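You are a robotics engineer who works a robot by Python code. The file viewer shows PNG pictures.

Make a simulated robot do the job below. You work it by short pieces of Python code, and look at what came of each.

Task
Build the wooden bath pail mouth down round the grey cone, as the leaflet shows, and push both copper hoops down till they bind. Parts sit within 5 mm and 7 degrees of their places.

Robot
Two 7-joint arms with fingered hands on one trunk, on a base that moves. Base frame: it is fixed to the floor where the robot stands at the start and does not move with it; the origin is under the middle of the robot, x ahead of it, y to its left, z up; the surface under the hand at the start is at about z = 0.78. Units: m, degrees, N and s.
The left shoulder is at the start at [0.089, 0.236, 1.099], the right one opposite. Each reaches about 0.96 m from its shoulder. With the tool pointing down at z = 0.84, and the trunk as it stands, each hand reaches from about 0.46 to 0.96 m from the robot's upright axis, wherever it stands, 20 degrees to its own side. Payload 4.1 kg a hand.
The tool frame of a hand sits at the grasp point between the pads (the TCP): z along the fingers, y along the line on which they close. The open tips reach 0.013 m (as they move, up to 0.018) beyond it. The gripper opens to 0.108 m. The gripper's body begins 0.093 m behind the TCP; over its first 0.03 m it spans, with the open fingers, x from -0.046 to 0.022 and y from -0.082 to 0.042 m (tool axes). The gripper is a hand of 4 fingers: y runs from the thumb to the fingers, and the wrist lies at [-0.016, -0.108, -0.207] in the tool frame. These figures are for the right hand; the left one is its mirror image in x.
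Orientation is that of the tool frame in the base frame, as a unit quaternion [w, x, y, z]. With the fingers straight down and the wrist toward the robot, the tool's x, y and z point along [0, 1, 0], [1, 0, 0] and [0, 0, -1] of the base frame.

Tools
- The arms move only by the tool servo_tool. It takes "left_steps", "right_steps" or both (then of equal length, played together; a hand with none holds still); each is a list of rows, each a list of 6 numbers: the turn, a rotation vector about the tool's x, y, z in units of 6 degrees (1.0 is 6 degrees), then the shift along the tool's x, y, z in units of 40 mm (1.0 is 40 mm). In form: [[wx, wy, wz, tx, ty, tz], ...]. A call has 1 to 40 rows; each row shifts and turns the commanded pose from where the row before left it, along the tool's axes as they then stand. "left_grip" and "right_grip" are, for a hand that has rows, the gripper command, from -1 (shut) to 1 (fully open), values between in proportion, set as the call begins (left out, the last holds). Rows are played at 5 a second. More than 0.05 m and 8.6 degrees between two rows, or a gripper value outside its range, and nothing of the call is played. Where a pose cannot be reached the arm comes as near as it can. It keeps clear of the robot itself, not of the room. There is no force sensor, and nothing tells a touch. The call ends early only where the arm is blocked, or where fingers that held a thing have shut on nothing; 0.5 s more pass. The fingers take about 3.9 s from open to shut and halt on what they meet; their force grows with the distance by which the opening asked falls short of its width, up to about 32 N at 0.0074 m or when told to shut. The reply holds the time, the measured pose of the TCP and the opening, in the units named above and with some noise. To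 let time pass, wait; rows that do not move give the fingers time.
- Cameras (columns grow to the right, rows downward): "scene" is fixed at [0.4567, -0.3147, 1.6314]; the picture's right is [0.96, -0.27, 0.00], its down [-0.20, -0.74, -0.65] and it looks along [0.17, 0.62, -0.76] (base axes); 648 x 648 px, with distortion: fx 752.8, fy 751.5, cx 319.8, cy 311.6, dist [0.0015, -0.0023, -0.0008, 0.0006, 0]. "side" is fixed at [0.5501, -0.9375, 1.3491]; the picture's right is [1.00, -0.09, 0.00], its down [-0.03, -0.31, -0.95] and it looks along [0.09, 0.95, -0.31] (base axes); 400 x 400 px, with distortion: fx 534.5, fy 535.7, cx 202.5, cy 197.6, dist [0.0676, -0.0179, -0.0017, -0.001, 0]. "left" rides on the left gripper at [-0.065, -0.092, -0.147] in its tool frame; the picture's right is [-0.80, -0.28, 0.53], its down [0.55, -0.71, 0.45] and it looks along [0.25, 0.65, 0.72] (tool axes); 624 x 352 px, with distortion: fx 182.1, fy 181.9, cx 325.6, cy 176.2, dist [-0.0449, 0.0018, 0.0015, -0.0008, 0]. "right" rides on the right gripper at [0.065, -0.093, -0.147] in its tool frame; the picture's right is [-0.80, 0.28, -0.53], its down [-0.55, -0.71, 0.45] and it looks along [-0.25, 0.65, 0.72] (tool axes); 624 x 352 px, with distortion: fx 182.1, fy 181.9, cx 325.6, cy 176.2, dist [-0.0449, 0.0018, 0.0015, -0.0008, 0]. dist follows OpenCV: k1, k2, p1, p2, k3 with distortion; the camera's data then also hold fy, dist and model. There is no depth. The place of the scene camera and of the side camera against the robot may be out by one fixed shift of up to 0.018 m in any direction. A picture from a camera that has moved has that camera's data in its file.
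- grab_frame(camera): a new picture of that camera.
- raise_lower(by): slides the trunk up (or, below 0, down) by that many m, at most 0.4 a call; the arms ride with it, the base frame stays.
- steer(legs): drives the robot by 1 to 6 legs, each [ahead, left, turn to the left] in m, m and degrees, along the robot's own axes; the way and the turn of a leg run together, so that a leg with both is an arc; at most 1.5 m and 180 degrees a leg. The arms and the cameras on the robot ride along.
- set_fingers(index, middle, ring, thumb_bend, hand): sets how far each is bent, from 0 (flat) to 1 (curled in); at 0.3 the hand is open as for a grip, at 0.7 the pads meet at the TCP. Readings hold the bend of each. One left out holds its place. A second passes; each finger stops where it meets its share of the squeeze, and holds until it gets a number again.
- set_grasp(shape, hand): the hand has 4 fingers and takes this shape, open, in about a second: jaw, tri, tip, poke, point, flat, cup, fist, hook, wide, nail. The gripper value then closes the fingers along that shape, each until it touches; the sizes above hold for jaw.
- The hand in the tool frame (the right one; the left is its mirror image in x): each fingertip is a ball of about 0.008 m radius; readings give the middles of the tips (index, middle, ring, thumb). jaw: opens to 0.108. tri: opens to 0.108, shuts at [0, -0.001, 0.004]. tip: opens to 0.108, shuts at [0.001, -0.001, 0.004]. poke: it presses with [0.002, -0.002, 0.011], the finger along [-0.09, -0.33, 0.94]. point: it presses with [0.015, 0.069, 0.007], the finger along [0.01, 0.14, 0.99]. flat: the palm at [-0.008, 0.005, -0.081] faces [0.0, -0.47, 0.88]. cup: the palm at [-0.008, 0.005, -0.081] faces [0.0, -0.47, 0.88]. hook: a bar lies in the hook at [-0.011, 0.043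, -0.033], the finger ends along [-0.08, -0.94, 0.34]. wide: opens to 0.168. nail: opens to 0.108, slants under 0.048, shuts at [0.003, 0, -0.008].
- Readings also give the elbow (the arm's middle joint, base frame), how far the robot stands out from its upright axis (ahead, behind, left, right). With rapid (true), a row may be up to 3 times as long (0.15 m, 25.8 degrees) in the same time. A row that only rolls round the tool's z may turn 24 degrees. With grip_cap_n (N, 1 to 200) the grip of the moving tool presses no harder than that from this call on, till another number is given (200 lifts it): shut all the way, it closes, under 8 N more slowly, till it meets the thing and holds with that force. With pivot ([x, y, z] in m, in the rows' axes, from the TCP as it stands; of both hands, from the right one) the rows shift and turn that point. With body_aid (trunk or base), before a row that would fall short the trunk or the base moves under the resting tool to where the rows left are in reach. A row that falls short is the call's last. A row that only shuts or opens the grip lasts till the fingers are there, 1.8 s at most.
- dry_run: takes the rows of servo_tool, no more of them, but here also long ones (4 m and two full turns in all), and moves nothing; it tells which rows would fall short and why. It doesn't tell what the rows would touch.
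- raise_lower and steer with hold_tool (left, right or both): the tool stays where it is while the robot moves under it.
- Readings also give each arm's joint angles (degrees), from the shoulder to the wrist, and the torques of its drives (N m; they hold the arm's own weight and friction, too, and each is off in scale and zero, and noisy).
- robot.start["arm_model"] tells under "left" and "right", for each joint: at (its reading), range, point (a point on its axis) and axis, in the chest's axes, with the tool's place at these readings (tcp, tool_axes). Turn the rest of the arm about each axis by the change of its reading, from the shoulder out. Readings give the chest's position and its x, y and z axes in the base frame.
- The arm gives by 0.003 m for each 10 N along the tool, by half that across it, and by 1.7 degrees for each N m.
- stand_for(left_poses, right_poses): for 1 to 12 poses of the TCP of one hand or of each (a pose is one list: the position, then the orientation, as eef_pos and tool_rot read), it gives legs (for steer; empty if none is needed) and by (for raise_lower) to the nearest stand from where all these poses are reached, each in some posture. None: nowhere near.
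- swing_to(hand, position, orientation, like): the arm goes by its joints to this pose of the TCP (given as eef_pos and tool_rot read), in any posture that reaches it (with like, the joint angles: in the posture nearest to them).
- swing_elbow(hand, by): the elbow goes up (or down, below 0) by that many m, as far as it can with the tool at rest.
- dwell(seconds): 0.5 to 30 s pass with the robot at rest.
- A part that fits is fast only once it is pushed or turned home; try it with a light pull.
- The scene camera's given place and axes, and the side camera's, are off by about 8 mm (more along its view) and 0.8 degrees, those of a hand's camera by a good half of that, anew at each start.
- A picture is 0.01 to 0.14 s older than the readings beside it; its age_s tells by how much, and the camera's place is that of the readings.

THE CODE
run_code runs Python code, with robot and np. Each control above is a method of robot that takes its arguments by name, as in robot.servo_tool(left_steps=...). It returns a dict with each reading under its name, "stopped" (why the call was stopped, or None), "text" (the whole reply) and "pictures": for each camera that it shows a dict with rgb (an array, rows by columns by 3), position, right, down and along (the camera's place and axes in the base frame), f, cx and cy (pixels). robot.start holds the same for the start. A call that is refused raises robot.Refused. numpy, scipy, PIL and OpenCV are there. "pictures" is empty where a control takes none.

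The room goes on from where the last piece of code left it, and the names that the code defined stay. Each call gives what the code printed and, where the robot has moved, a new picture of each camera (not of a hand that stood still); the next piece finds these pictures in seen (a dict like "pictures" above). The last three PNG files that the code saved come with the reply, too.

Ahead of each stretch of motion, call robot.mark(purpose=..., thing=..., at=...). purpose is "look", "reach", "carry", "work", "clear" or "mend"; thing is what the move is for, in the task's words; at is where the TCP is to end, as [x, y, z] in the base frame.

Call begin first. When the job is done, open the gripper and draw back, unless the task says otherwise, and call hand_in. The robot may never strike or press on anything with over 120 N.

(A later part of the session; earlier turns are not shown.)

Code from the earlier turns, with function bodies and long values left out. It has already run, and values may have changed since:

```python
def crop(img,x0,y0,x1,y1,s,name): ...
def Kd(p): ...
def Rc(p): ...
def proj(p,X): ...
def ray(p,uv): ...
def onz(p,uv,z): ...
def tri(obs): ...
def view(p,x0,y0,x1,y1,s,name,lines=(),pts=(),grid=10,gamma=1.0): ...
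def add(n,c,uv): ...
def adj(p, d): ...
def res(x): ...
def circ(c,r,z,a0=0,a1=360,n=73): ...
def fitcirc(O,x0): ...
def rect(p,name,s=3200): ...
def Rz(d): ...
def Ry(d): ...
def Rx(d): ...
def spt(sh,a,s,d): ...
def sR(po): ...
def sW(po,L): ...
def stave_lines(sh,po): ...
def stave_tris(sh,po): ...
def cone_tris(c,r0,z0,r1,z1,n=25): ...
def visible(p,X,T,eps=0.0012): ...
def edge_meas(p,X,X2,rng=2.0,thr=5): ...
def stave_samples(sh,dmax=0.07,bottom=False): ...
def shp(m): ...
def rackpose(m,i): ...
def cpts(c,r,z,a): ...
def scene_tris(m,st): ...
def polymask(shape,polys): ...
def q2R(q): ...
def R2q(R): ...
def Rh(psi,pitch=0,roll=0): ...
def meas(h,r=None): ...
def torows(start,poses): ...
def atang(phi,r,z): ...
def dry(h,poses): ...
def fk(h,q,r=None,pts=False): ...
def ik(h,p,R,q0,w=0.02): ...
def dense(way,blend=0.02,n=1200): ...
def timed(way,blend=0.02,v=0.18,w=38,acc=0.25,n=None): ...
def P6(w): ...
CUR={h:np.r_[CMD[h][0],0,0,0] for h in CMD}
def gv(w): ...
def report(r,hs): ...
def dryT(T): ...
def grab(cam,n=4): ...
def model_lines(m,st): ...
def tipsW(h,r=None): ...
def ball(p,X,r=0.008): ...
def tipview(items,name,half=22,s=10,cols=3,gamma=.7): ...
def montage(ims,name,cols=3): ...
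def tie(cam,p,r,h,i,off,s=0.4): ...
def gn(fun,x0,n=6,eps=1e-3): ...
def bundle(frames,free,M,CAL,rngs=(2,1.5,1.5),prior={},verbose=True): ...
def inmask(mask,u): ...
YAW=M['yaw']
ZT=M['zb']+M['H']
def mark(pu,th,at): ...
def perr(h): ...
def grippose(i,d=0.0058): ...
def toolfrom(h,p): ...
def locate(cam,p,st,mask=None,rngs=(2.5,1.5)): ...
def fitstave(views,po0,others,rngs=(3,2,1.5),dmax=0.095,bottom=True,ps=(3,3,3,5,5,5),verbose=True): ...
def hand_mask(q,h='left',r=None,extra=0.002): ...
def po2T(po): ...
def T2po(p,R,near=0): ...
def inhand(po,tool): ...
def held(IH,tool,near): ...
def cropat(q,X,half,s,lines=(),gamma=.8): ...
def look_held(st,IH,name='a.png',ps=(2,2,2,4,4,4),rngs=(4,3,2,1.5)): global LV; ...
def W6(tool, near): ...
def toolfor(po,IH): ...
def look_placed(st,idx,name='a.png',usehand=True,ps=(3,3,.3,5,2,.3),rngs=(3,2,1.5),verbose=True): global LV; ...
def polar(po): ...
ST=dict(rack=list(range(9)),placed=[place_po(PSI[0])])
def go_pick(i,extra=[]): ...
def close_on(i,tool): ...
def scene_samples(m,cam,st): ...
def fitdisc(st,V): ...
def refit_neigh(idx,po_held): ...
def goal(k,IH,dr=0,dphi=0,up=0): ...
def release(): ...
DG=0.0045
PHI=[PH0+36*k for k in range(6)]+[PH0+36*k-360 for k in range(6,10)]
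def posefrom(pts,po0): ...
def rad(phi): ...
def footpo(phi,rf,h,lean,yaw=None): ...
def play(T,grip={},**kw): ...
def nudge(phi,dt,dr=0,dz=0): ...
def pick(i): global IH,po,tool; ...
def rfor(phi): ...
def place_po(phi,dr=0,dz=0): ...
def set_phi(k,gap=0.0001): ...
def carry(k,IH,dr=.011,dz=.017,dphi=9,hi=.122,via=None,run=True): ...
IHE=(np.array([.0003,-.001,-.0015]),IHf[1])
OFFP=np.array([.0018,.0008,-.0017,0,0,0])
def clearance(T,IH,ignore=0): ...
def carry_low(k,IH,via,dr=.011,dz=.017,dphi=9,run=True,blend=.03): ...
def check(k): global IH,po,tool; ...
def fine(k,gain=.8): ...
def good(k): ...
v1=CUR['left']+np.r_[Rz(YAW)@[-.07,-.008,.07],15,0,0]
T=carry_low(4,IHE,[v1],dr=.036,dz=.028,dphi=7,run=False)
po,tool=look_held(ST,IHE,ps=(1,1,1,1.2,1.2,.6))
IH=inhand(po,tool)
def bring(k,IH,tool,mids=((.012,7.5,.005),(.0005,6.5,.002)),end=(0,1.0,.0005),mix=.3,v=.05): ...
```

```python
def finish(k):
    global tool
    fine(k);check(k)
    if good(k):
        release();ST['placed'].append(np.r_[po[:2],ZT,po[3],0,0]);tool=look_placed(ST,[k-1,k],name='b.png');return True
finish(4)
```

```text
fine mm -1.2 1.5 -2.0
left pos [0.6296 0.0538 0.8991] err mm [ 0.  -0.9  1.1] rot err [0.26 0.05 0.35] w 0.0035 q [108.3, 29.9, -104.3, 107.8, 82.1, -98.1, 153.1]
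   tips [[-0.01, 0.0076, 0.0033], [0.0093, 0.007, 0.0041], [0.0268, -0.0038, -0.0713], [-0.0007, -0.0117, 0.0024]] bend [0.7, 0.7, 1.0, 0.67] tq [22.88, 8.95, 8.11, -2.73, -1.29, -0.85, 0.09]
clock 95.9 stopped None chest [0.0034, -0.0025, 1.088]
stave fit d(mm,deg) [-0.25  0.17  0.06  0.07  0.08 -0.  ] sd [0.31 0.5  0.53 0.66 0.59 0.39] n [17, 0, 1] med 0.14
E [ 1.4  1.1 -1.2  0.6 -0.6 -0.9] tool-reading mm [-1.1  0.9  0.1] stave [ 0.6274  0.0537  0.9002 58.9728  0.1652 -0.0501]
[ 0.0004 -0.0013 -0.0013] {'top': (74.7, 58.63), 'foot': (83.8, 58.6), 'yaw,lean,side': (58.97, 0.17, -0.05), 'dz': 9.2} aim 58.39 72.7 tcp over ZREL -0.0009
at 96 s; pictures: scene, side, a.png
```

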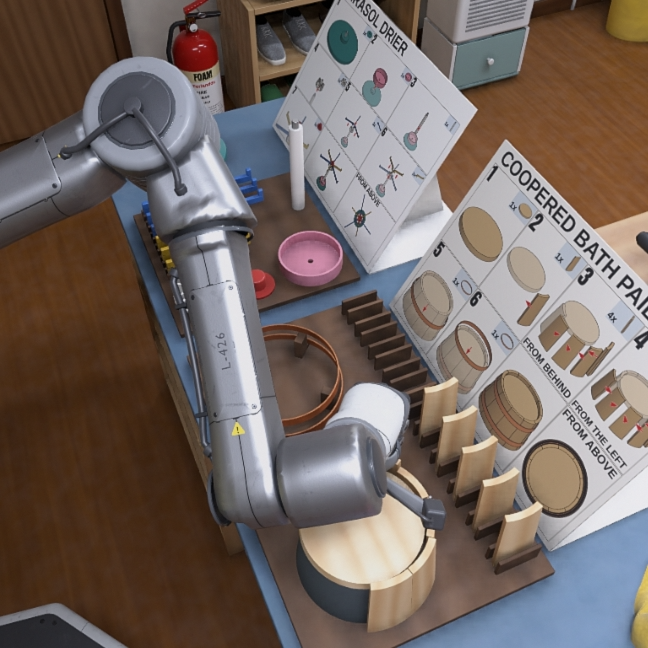

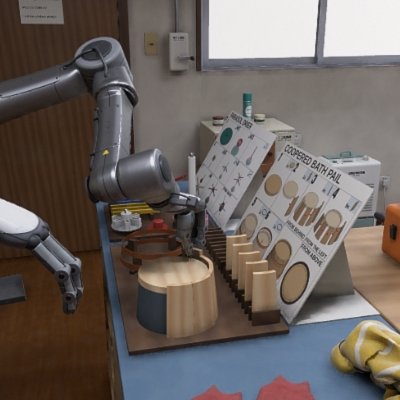

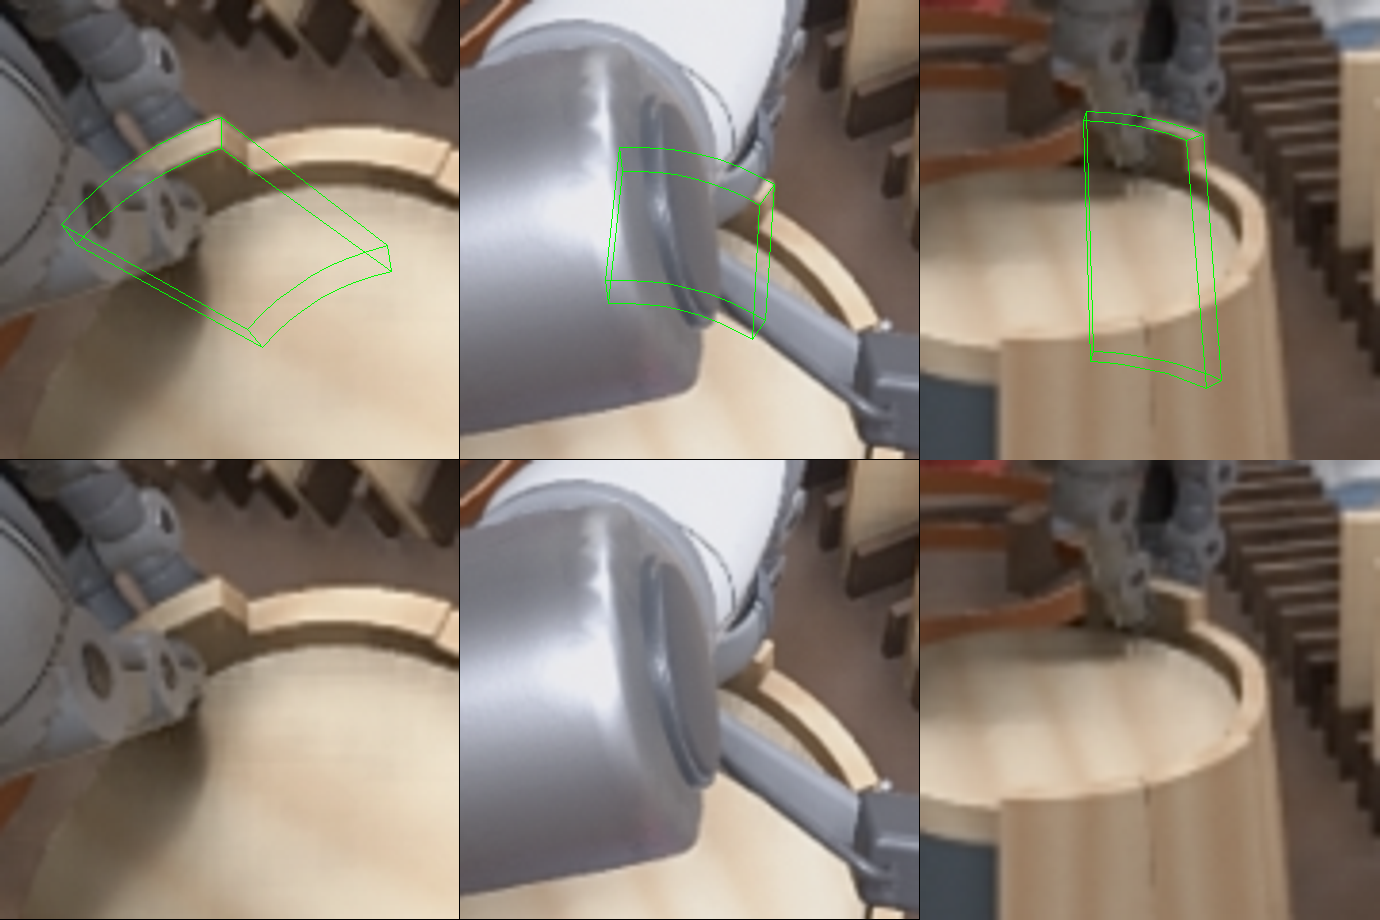

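```python
nudge(PHI[4],0,-.0013,0.0002);check(4)
if good(4):
    release();ST['placed'].append(np.r_[po[:2],ZT,po[3],0,0]);tool=look_placed(ST,[3,4],name='b.png')
```

```text
left pos [0.6281 0.0547 0.9008] err mm [-0.8  1.1  2.6] rot err [ 0.23 -0.06  0.35] w 0.0035 q [108.4, 29.7, -104.2, 107.9, 82.3, -98.3, 153.3]
   tips [[-0.01, 0.0076, 0.0033], [0.0093, 0.007, 0.0041], [0.0268, -0.0038, -0.0713], [-0.0007, -0.0117, 0.0024]] bend [0.7, 0.7, 1.0, 0.67] tq [23.11, 7.94, 8.17, -3.09, -1.2, -0.86, 0.04]
clock 96.8 stopped None chest [0.0033, -0.0026, 1.088]
stave fit d(mm,deg) [-0.12  0.11  0.02  0.07  0.07 -0.03] sd [0.31 0.5  0.53 0.66 0.59 0.39] n [17, 0, 3] med 0.17
E [ 0.3  1.9 -0.7  0.8 -0.4 -0.8] tool-reading mm [-0.8 -1.6 -0.4] stave [ 0.6263  0.0521  0.9014 58.9364  0.1378 -0.1973]
[ 0.0003 -0.0013 -0.0012] {'top': (72.7, 58.72), 'foot': (81.8, 58.5), 'yaw,lean,side': (58.94, 0.14, -0.2), 'dz': 10.3} aim 58.39 72.7 tcp over ZREL 0.0005
left pos [0.6281 0.0545 0.9228] err mm [-0.8  0.9  2.6] rot err [0.15 0.08 0.35] w 0.0188 q [109.9, 30.8, -102.8, 108.0, 83.7, -99.3, 151.9]
   tips [[-0.0096, 0.0163, 0.0049], [0.0099, 0.0171, 0.0037], [0.0273, -0.0084, -0.0598], [0.0001, -0.0174, 0.0031]] bend [0.63, 0.63, 0.95, 0.62] tq [23.29, 8.58, 8.08, -3.33, -1.21, -0.92, 0.04]
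clock 99.4 stopped None chest [0.0033, -0.0026, 1.088]
stave fit d(mm,deg) [ 0.5  -0.54  0.05 -0.99 -0.59 -0.01] sd [0.2  0.38 0.27 0.64 0.46 0.29] n [0, 40, 31] med 0.09
stave fit d(mm,deg) [-0.31 -1.41  0.06 -2.98  0.69  0.03] sd [0.47 0.47 0.26 1.55 1.7  0.3 ] n [0, 29, 15] med 0.1
0 {'top': (71.9, -85.15), 'foot': (81.3, -85.02), 'yaw,lean,side': (-84.59, -0.03, 0.05), 'dz': 0.0}
1 {'top': (72.7, -49.56), 'foot': (82.4, -49.78), 'yaw,lean,side': (-52.27, -0.16, 0.08), 'dz': 0.1}
2 {'top': (70.7, -13.48), 'foot': (80.2, -13.47), 'yaw,lean,side': (-13.66, -0.06, 0.02), 'dz': 0.0}
3 {'top': (72.0, 23.0), 'foot': (82.4, 22.95), 'yaw,lean,side': (22.67, -0.59, -0.01), 'dz': 0.0}
4 {'top': (71.3, 58.35), 'foot': (79.5, 58.14), 'yaw,lean,side': (55.96, 0.69, 0.03), 'dz': 0.1}
at 99 s; pictures: scene, left, side, a.png, b.png
```

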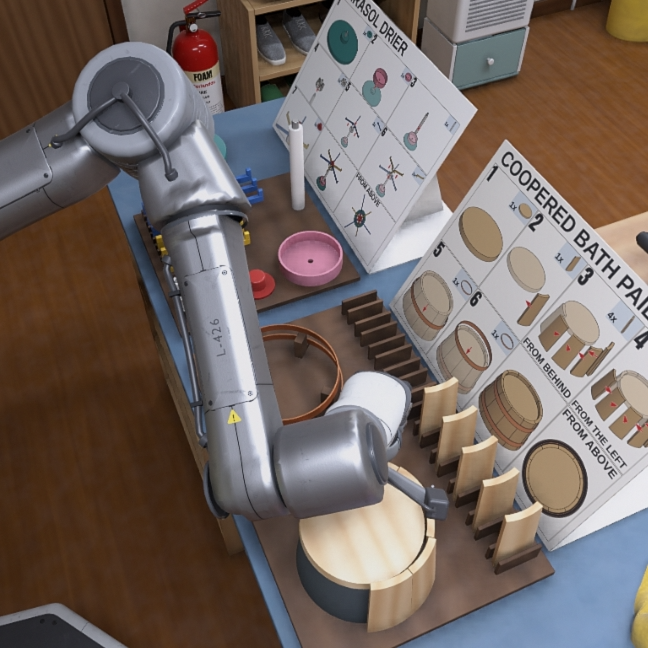

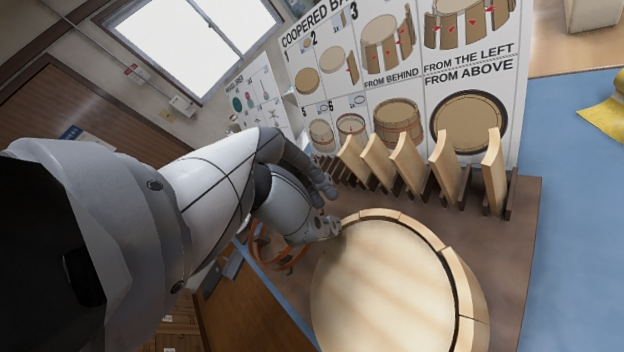

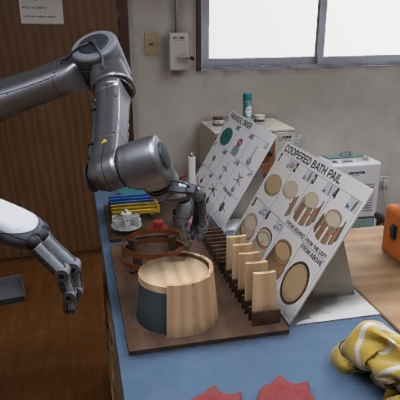

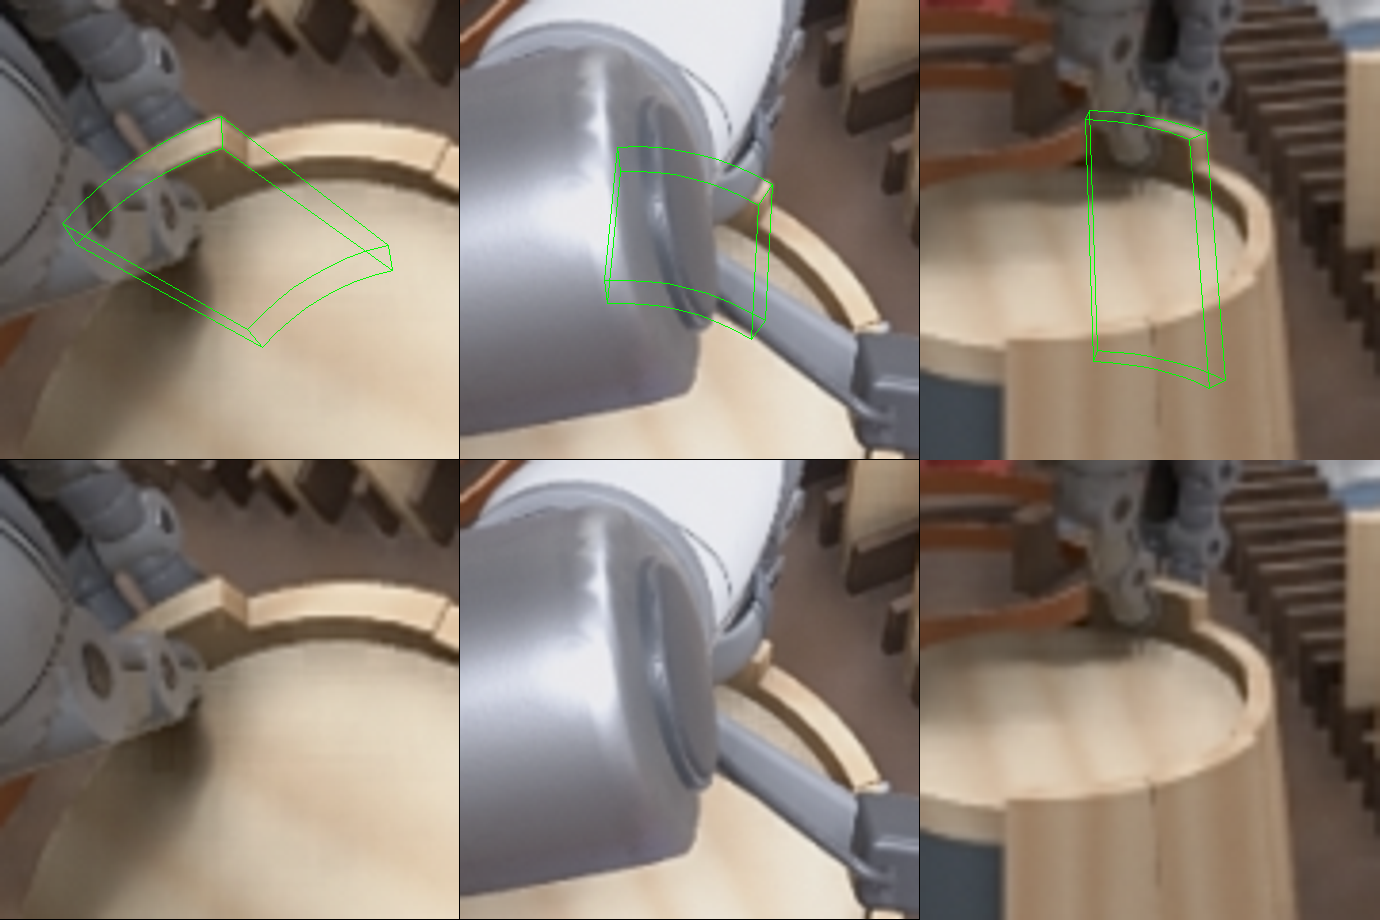

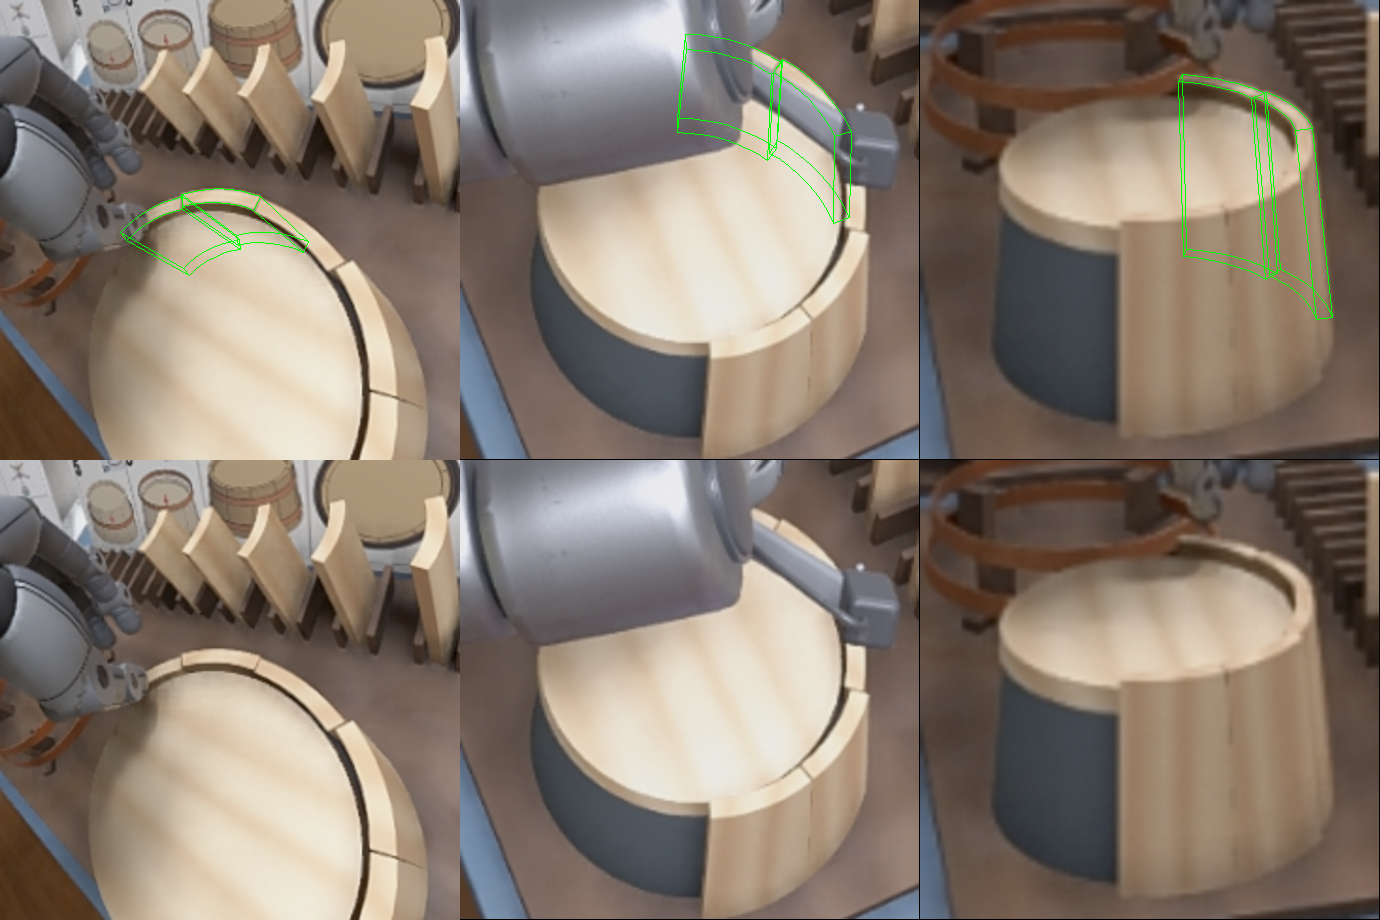

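```python
set_phi(5,-.0003)
def lerp(a,b,n): return [a+(b-a)*t for t in np.linspace(0,1,n+1)[1:]]
def coarse(cur,i,k):
    g=grippose(i,DG);ab=g+[0,0,.05,0,0,0];v1=g+np.r_[Rz(YAW)@[-.07,.02,.07],0,0,0]
    return lerp(cur,ab,5)+[g,ab,v1]+lerp(v1,goal(k,IHE,.036,7,.02),6)+[goal(k,IHE,.012,7.5,.005),goal(k,IHE,0,6.5,.002),goal(k,IHE)]
a=coarse(CUR['left'],4,5);print(len(a),dryT({'left':a}))
PHI[6]=PHI[5]+35.3-360
b=coarse(a[-1]+[0,0,.03,0,0,0],3,6);print(len(a+b),dryT({'left':a+b}))
```

```text
aim 5 93.34372096931332
17 every row is in reach
left fingertips at the last pose, as now bent (base frame): [[0.593, 0.081, 0.899], [0.573, 0.081, 0.9], [0.557, 0.046, 0.96], [0.584, 0.046, 0.896]]
34 every row is in reach
left fingertips at the last pose, as now bent (base frame): [[0.539, 0.067, 0.899], [0.522, 0.056, 0.9], [0.529, 0.019, 0.96], [0.551, 0.034, 0.896]]
at 99 s; pictures: scene, side
```

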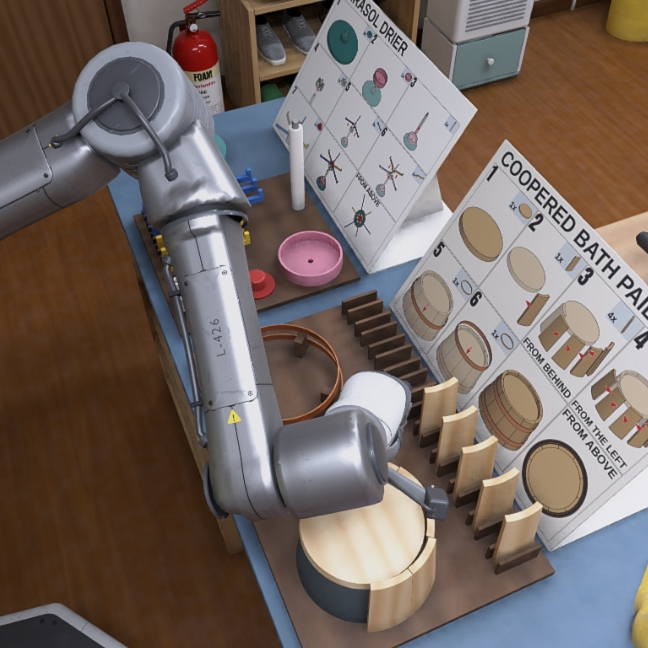

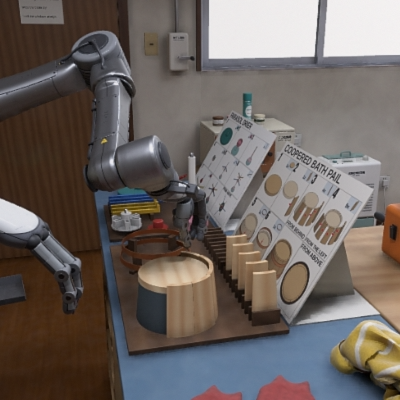

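```python
OFFG=np.array([.0018,0.,-.0013,0,0,0])
pick(4);set_phi(5,-.0004)
ih=inhand(po,tool)[0];assert -.004<ih[2]<.0008
v1=CUR['left']+np.r_[Rz(YAW)@[-.07,.003,.07],15,0,0]
r=carry_low(5,IHE,[v1],dr=.034,dz=.028,dphi=6)
po,tool=look_held(ST,IHE,ps=(1,1,1,1.2,1.2,.6));IH=inhand(po,tool);print(IH[0],polar(po),PHI[5]+6)
```

```text
24 every row is in reach
left pos [0.7313 0.1273 0.8906] err mm [-0.8 -1.5  2. ] rot err [ 0.04 -0.17  0.21] w 0.0208 q [102.8, 46.8, -133.9, 70.1, 15.7, 47.4, 75.5]
   tips [[-0.0099, 0.0183, 0.0048], [0.0094, 0.0194, 0.0035], [0.0273, -0.0084, -0.0598], [0.001, -0.0189, 0.003]] bend [0.62, 0.62, 0.95, 0.62] tq [26.58, 7.37, 7.11, -5.25, 0.98, 0.13, 0.06]
clock 104.6 stopped None chest [0.0036, -0.0007, 1.0876]
stave fit d(mm,deg) [-0.02 -0.41  0.05 -0.28 -0.05 -0.01] sd [0.17 0.41 0.24 0.59 0.31 0.29] n [32, 37, 29] med 0.14
stave fit d(mm,deg) [ 0.58 -0.73 -0.22 -0.82 -0.25 -0.06] sd [0.15 0.34 0.2  0.37 0.25 0.28] n [31, 41, 62] med 0.15
stave fit d(mm,deg) [-0.3   0.2   0.    0.35  0.48 -0.08] sd [0.16 0.18 0.15 0.54 0.37 0.2 ] n [35, 30, 68] med 0.11
0 {'top': (71.9, -85.15), 'foot': (81.3, -85.02), 'yaw,lean,side': (-84.59, -0.03, 0.05), 'dz': 0.0}
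1 {'top': (72.7, -49.56), 'foot': (82.4, -49.78), 'yaw,lean,side': (-52.27, -0.16, 0.08), 'dz': 0.1}
2 {'top': (70.7, -13.8), 'foot': (80.2, -13.83), 'yaw,lean,side': (-13.93, -0.05, -0.01), 'dz': 0.1}
3 {'top': (72.2, 22.29), 'foot': (82.1, 22.16), 'yaw,lean,side': (21.85, -0.25, -0.06), 'dz': -0.2}
4 {'top': (71.3, 58.63), 'foot': (79.9, 58.28), 'yaw,lean,side': (56.31, 0.48, -0.08), 'dz': 0.0}
disc offset mm [-1.7   1.88] [0.09 0.1 ]
grip corr mm [-1.1  1.8 -0.7]
left pos [0.7301 0.1285 0.889 ] err mm [-1.2 -1.6  0.9] rot err [ 0.04 -0.17  0.21] w 0.0055 q [102.0, 47.3, -132.5, 69.7, 13.9, 47.6, 76.5]
   tips [[-0.0086, 0.0082, 0.0034], [0.0085, 0.0077, 0.004], [0.0268, -0.008, -0.062], [-0.001, -0.0117, 0.0032]] bend [0.7, 0.7, 0.96, 0.67] tq [26.41, 6.4, 7.06, -5.36, 1.02, 0.12, 0.05]
clock 105.8 stopped None chest [0.0033, -0.0007, 1.0872]
stave fit d(mm,deg) [ 0.14 -0.26  0.8  -0.77 -1.02  0.03] sd [0.25 0.37 0.38 0.9  0.43 0.33] n [39, 32, 18] med 0.18
E [ 1.7  1.8 -0.2  0.1 -0.3 -0.5] tool-reading mm [ 0.5 -0.   0.5] stave [  0.7307   0.1294   0.8912 -82.8629  -1.2819  -0.0466]
in hand [ 0.0002 -0.0007 -0.0018] tcp-top -0.002078888505653631
aim 5 93.4501216074002
29 every row is in reach
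[0.036 0.035 0.032 0.03  0.033 0.043 0.041 0.038 0.035 0.033 0.031 0.03  0.029 0.028 0.026 0.025 0.024 0.024 0.024 0.024 0.024 0.025 0.025 0.026 0.027 0.029
 0.031 0.032 0.033]
left pos [0.5708 0.0963 0.9182] err mm [-2.  -1.9  2.2] rot err [-0.13  0.26  0.13] w 0.0034 q [126.1, 22.2, -122.3, 100.3, 124.5, -88.7, 172.6]
   tips [[-0.0086, 0.0082, 0.0034], [0.0085, 0.0077, 0.004], [0.0269, -0.0036, -0.0708], [-0.001, -0.0117, 0.0032]] bend [0.7, 0.7, 1.0, 0.68] tq [21.52, 10.26, 4.6, -5.0, -0.94, -1.05, 0.04]
clock 112.1 stopped None chest [0.0035, -0.0019, 1.0887]
stave fit d(mm,deg) [ 0.04  0.13  0.13 -0.25 -0.23 -0.1 ] sd [0.32 0.55 0.65 0.89 0.56 0.33] n [51, 0, 30] med 0.21
E [ 0.  -0.6 -1.3  0.5 -0.3  0.5] tool-reading mm [0.3 0.8 0.9] stave [ 0.571   0.096   0.9206 99.2561 -0.1797 -0.0626]
[ 0.0002 -0.0009 -0.0016] {'top': (107.5, 99.39), 'foot': (117.2, 99.33), 'yaw,lean,side': (99.26, -0.18, -0.06), 'dz': 29.5} 99.4501216074002
at 112 s; pictures: scene, left, side, b.png, c.png, a.png
```

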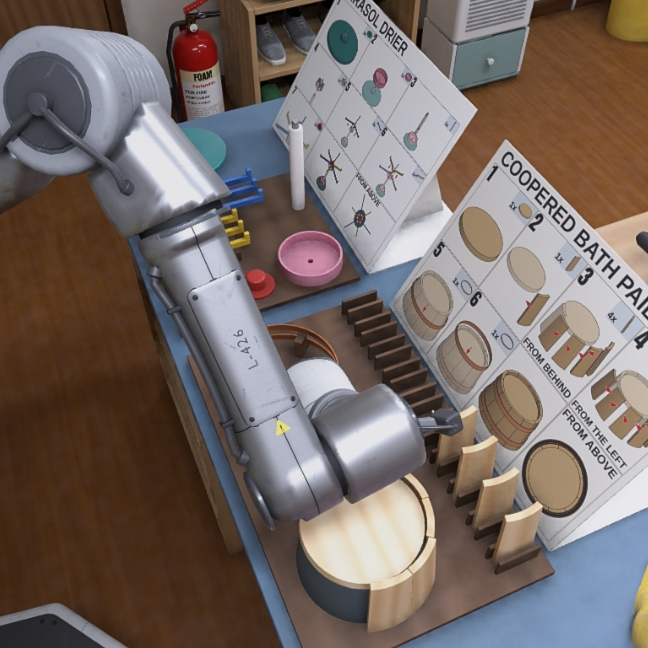

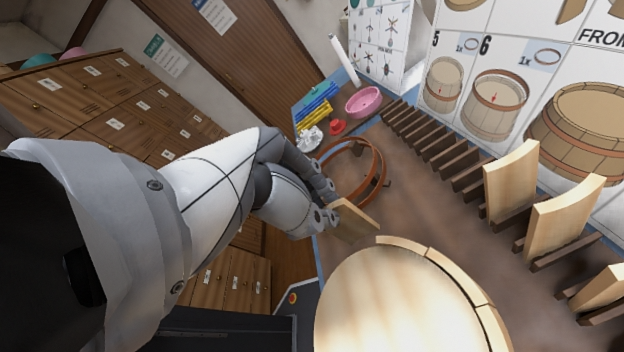

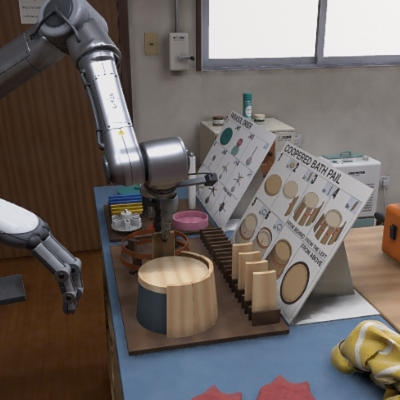

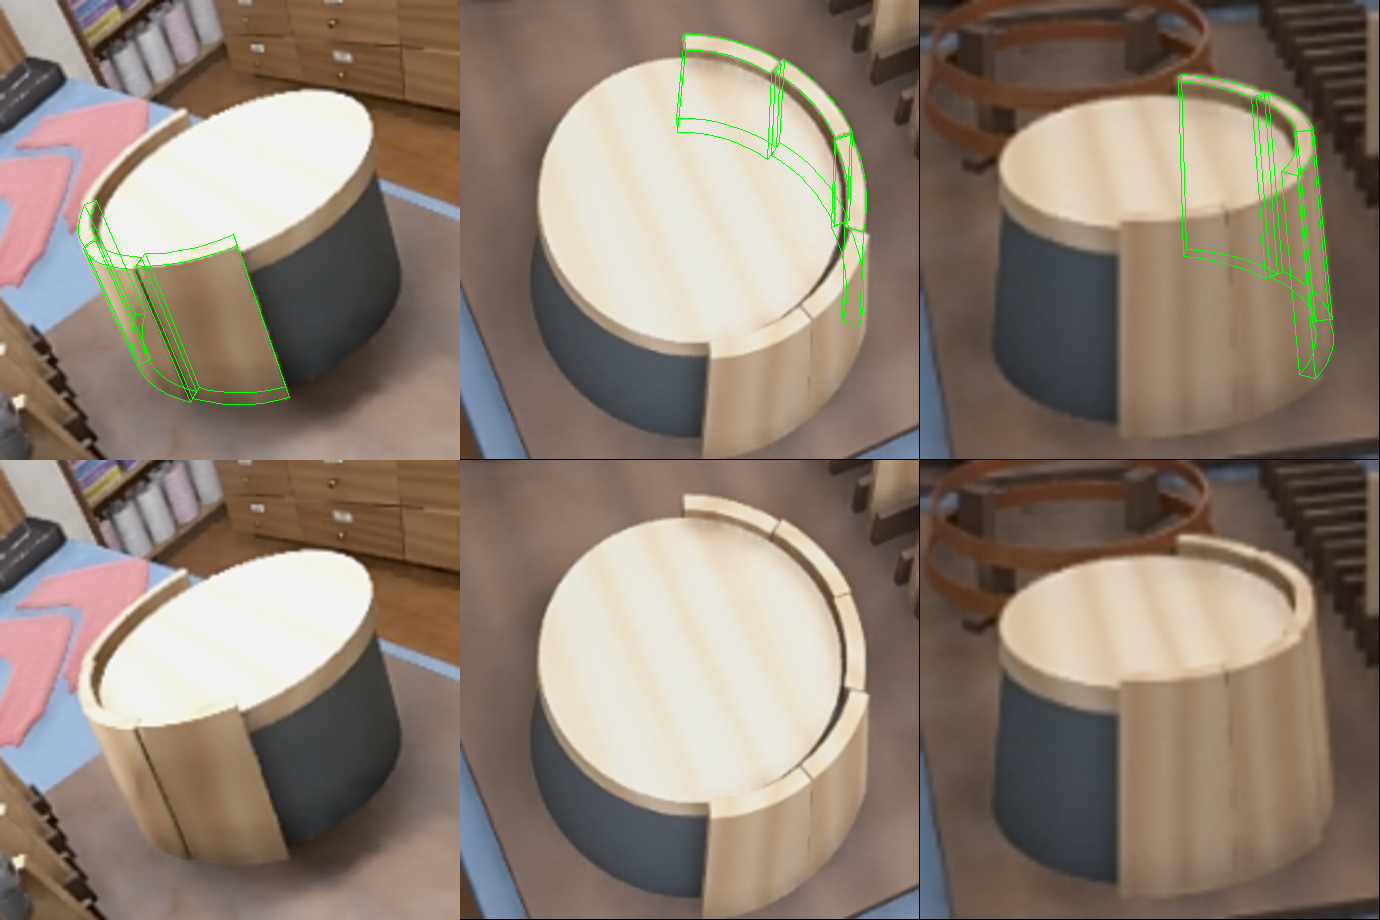

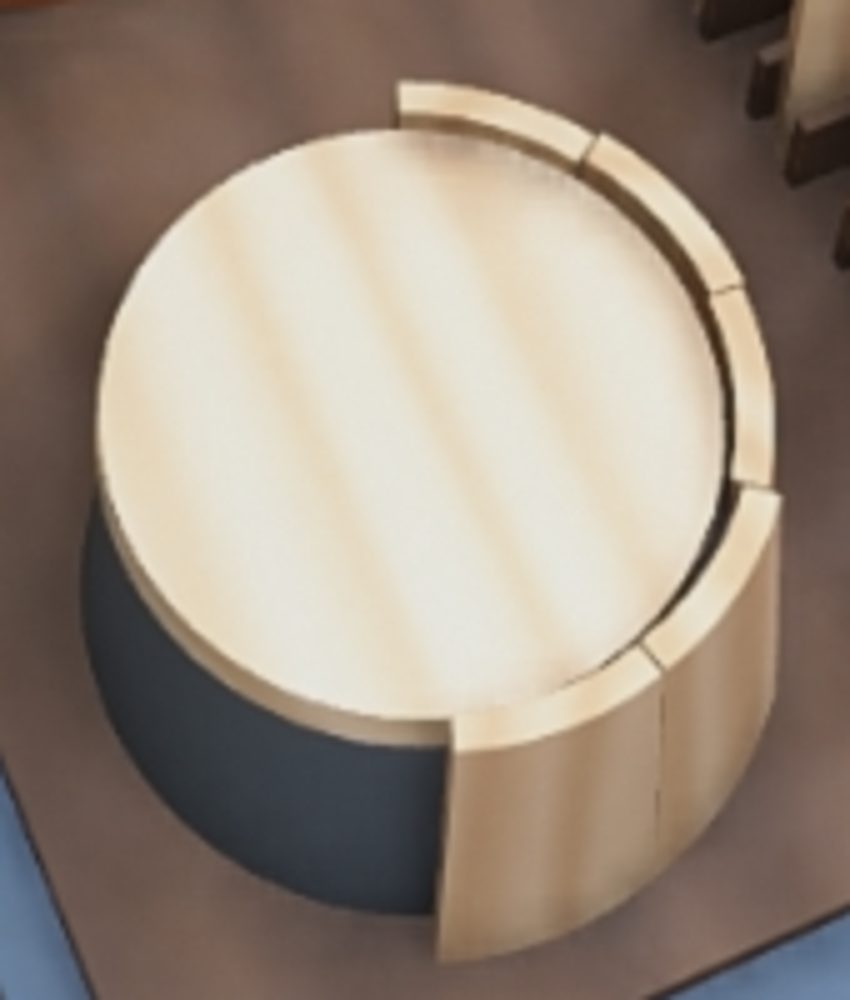

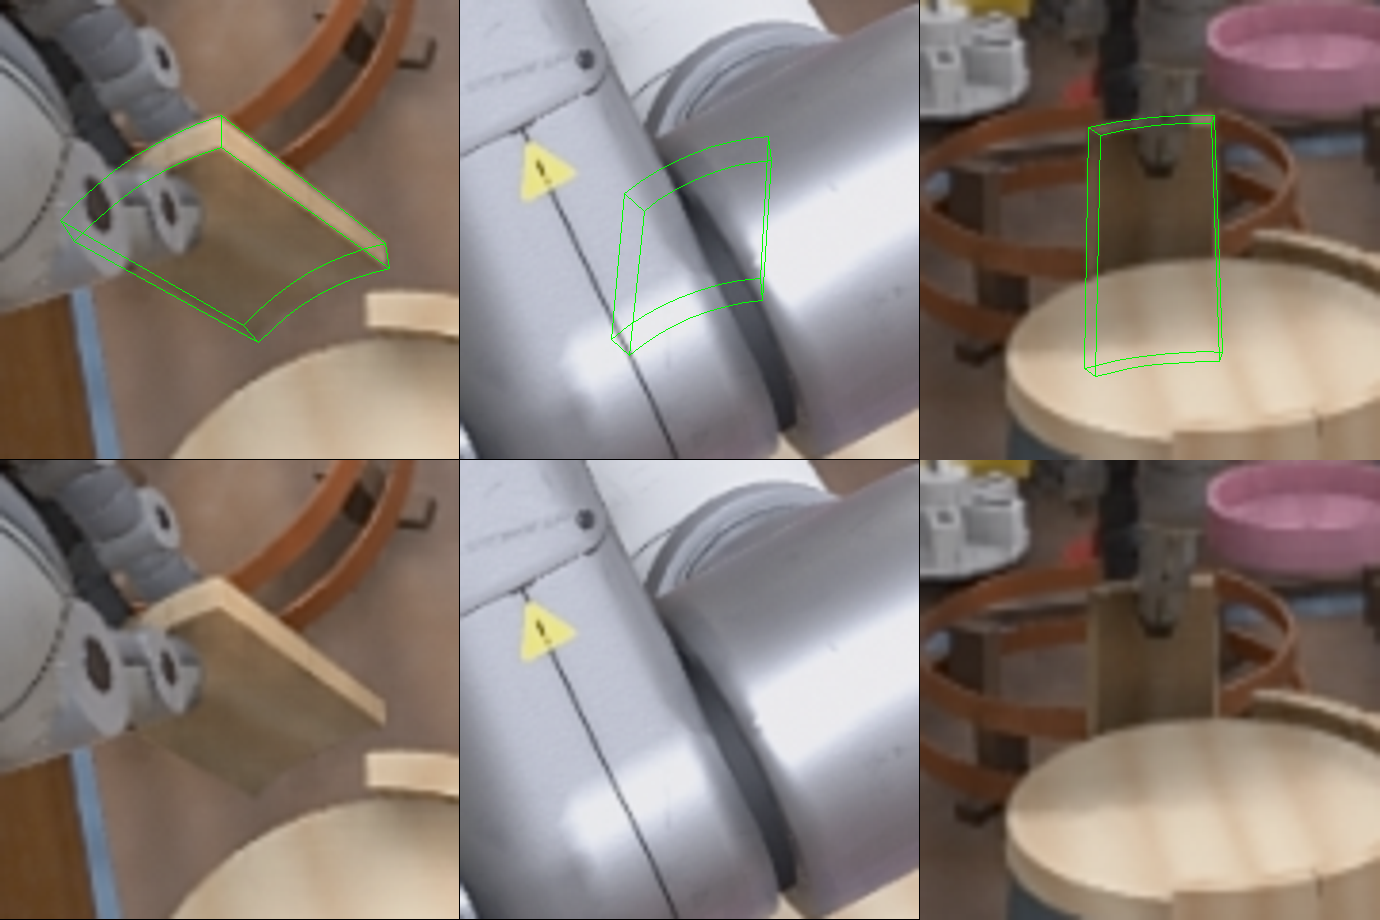

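```python
r=bring(5,IH,tool,mids=((.012,6.5,.005),(.0005,5.5,.002)),end=(0,.4,0));check(5)
```

```text
left pos [0.5851 0.065  0.8986] err mm [-0.5 -0.4  0.8] rot err [ 0.18 -0.08 -0.12] w 0.0046 q [124.5, 17.4, -121.9, 96.6, 121.6, -87.6, 170.0]
   tips [[-0.01, 0.0081, 0.003], [0.0085, 0.0077, 0.004], [0.0269, -0.0036, -0.0708], [-0.001, -0.0117, 0.0032]] bend [0.7, 0.7, 1.0, 0.68] tq [21.79, 11.01, 3.99, -4.85, -0.96, -0.89, 0.13]
clock 114.4 stopped None chest [0.0034, -0.0022, 1.0887]
stave fit d(mm,deg) [-0.06 -0.    0.03 -0.01  0.05  0.03] sd [0.3  0.46 0.51 0.66 0.59 0.39] n [14, 0, 13] med 0.14
E [ 1.1 -0.   0.2  0.5 -0.5  0.1] tool-reading mm [-0.6 -0.4  1.1] stave [ 0.5842  0.0635  0.9013 93.7526 -0.081  -0.0686]
[ 0.0003 -0.0009 -0.0016] {'top': (73.6, 93.33), 'foot': (83.2, 93.3), 'yaw,lean,side': (93.75, -0.08, -0.07), 'dz': 10.2} aim 93.45 73.6 tcp over ZREL -0.0009
at 114 s; pictures: scene, left, side, a.png
```

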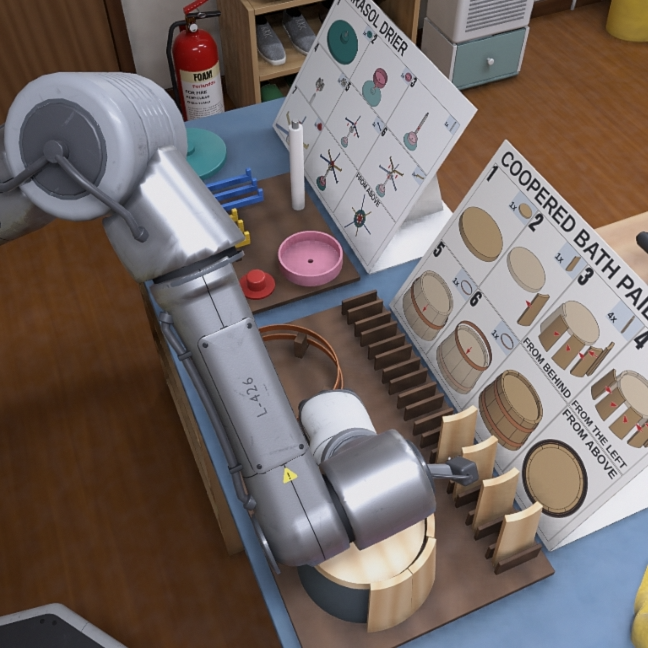

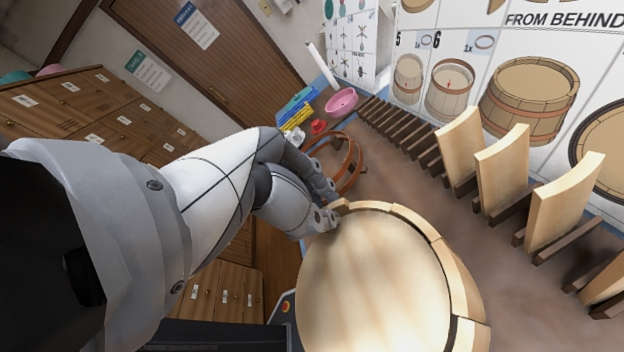

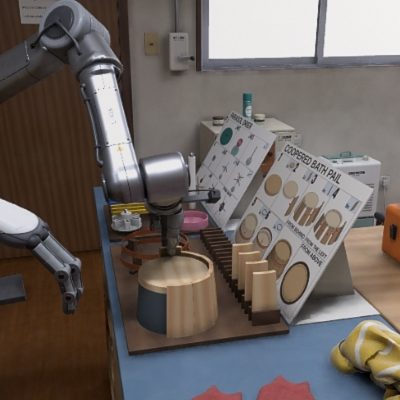

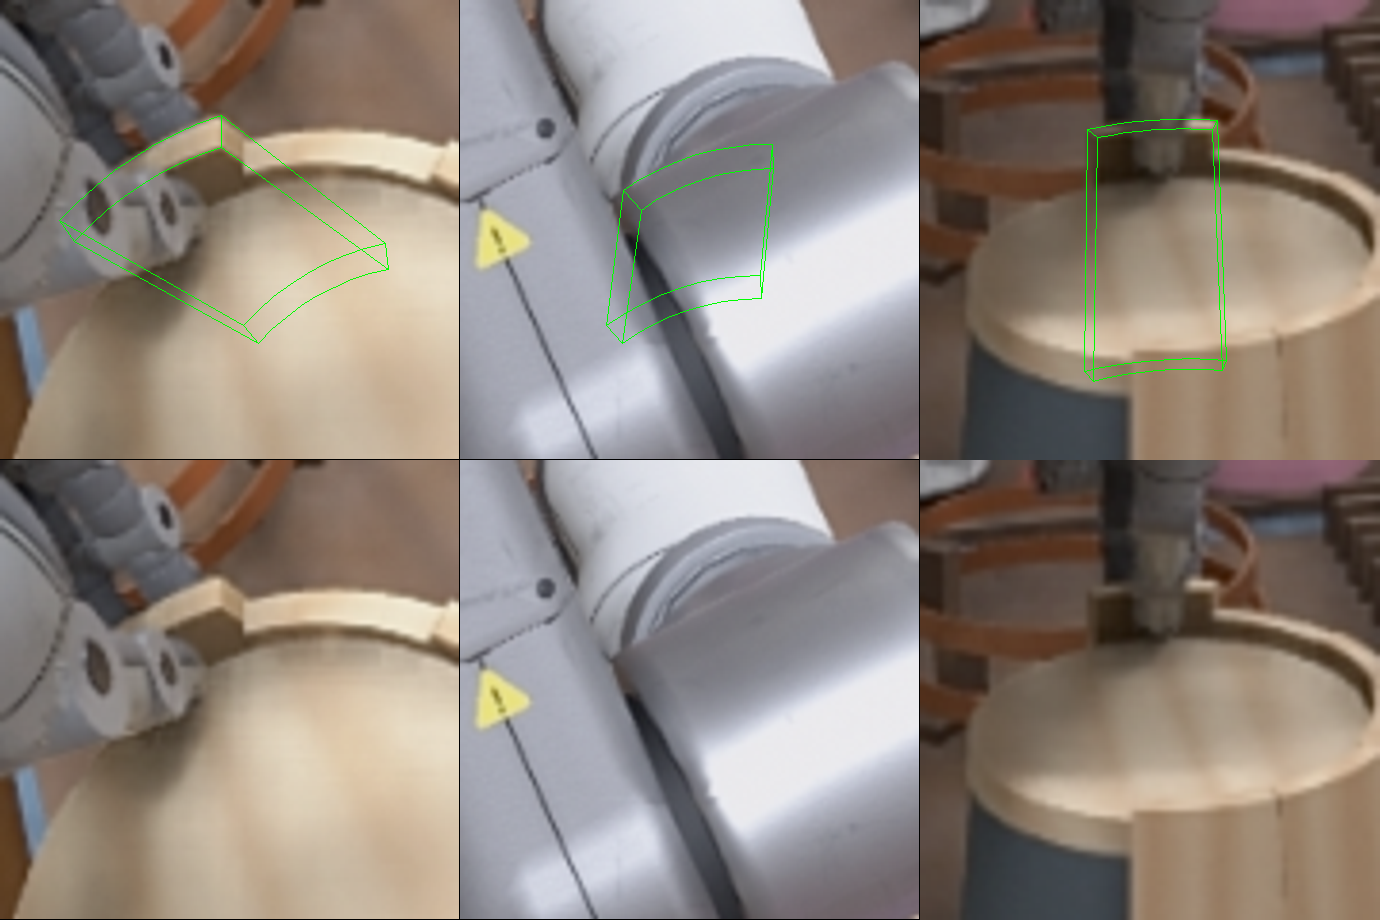

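```python
release();ST['placed'].append(np.r_[po[:2],ZT,po[3],0,0]);tool=look_placed(ST,[3,4,5],name='b.png')
set_phi(6,-.0004)
b=coarse(CUR['left'],3,6);print(dryT({'left':b}))
```

```text
left pos [0.5851 0.0639 0.9208] err mm [-0.5 -1.5  1. ] rot err [ 0.18 -0.08 -0.12] w 0.0184 q [126.2, 18.6, -121.0, 96.4, 122.6, -89.3, 168.8]
   tips [[-0.0084, 0.0158, 0.0042], [0.0095, 0.0167, 0.0039], [0.0273, -0.0085, -0.06], [0.0004, -0.0169, 0.0026]] bend [0.64, 0.64, 0.95, 0.63] tq [21.82, 10.65, 4.56, -5.07, -0.84, -1.02, 0.04]
clock 117.1 stopped None chest [0.0034, -0.002, 1.0887]
stave fit d(mm,deg) [ 0.18 -0.32  0.1  -0.74  0.56  0.02] sd [0.15 0.29 0.25 0.5  0.25 0.29] n [0, 30, 47] med 0.12
stave fit d(mm,deg) [ 1.08 -0.35  0.04 -0.65 -0.48  0.02] sd [0.32 0.31 0.24 0.71 1.61 0.29] n [0, 30, 33] med 0.09
stave fit d(mm,deg) [ 0.63 -0.24  0.05 -2.18  0.31  0.01] sd [0.49 0.45 0.26 1.66 1.7  0.3 ] n [0, 32, 15] med 0.1
0 {'top': (71.9, -85.15), 'foot': (81.3, -85.02), 'yaw,lean,side': (-84.59, -0.03, 0.05), 'dz': 0.0}
1 {'top': (72.7, -49.56), 'foot': (82.4, -49.78), 'yaw,lean,side': (-52.27, -0.16, 0.08), 'dz': 0.1}
2 {'top': (70.7, -13.8), 'foot': (80.2, -13.83), 'yaw,lean,side': (-13.93, -0.05, -0.01), 'dz': 0.1}
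3 {'top': (72.3, 22.0), 'foot': (80.7, 21.94), 'yaw,lean,side': (21.1, 0.56, 0.02), 'dz': 0.1}
4 {'top': (71.6, 57.75), 'foot': (81.8, 57.51), 'yaw,lean,side': (55.67, -0.48, 0.02), 'dz': 0.0}
5 {'top': (73.4, 92.85), 'foot': (82.2, 92.72), 'yaw,lean,side': (91.57, 0.31, 0.01), 'dz': 0.0}
aim 6 -232.73602479776855
every row is in reach
left fingertips at the last pose, as now bent (base frame): [[0.54, 0.068, 0.9], [0.525, 0.058, 0.9], [0.53, 0.02, 0.96], [0.552, 0.036, 0.896]]
at 117 s; pictures: scene, left, side, b.png
```

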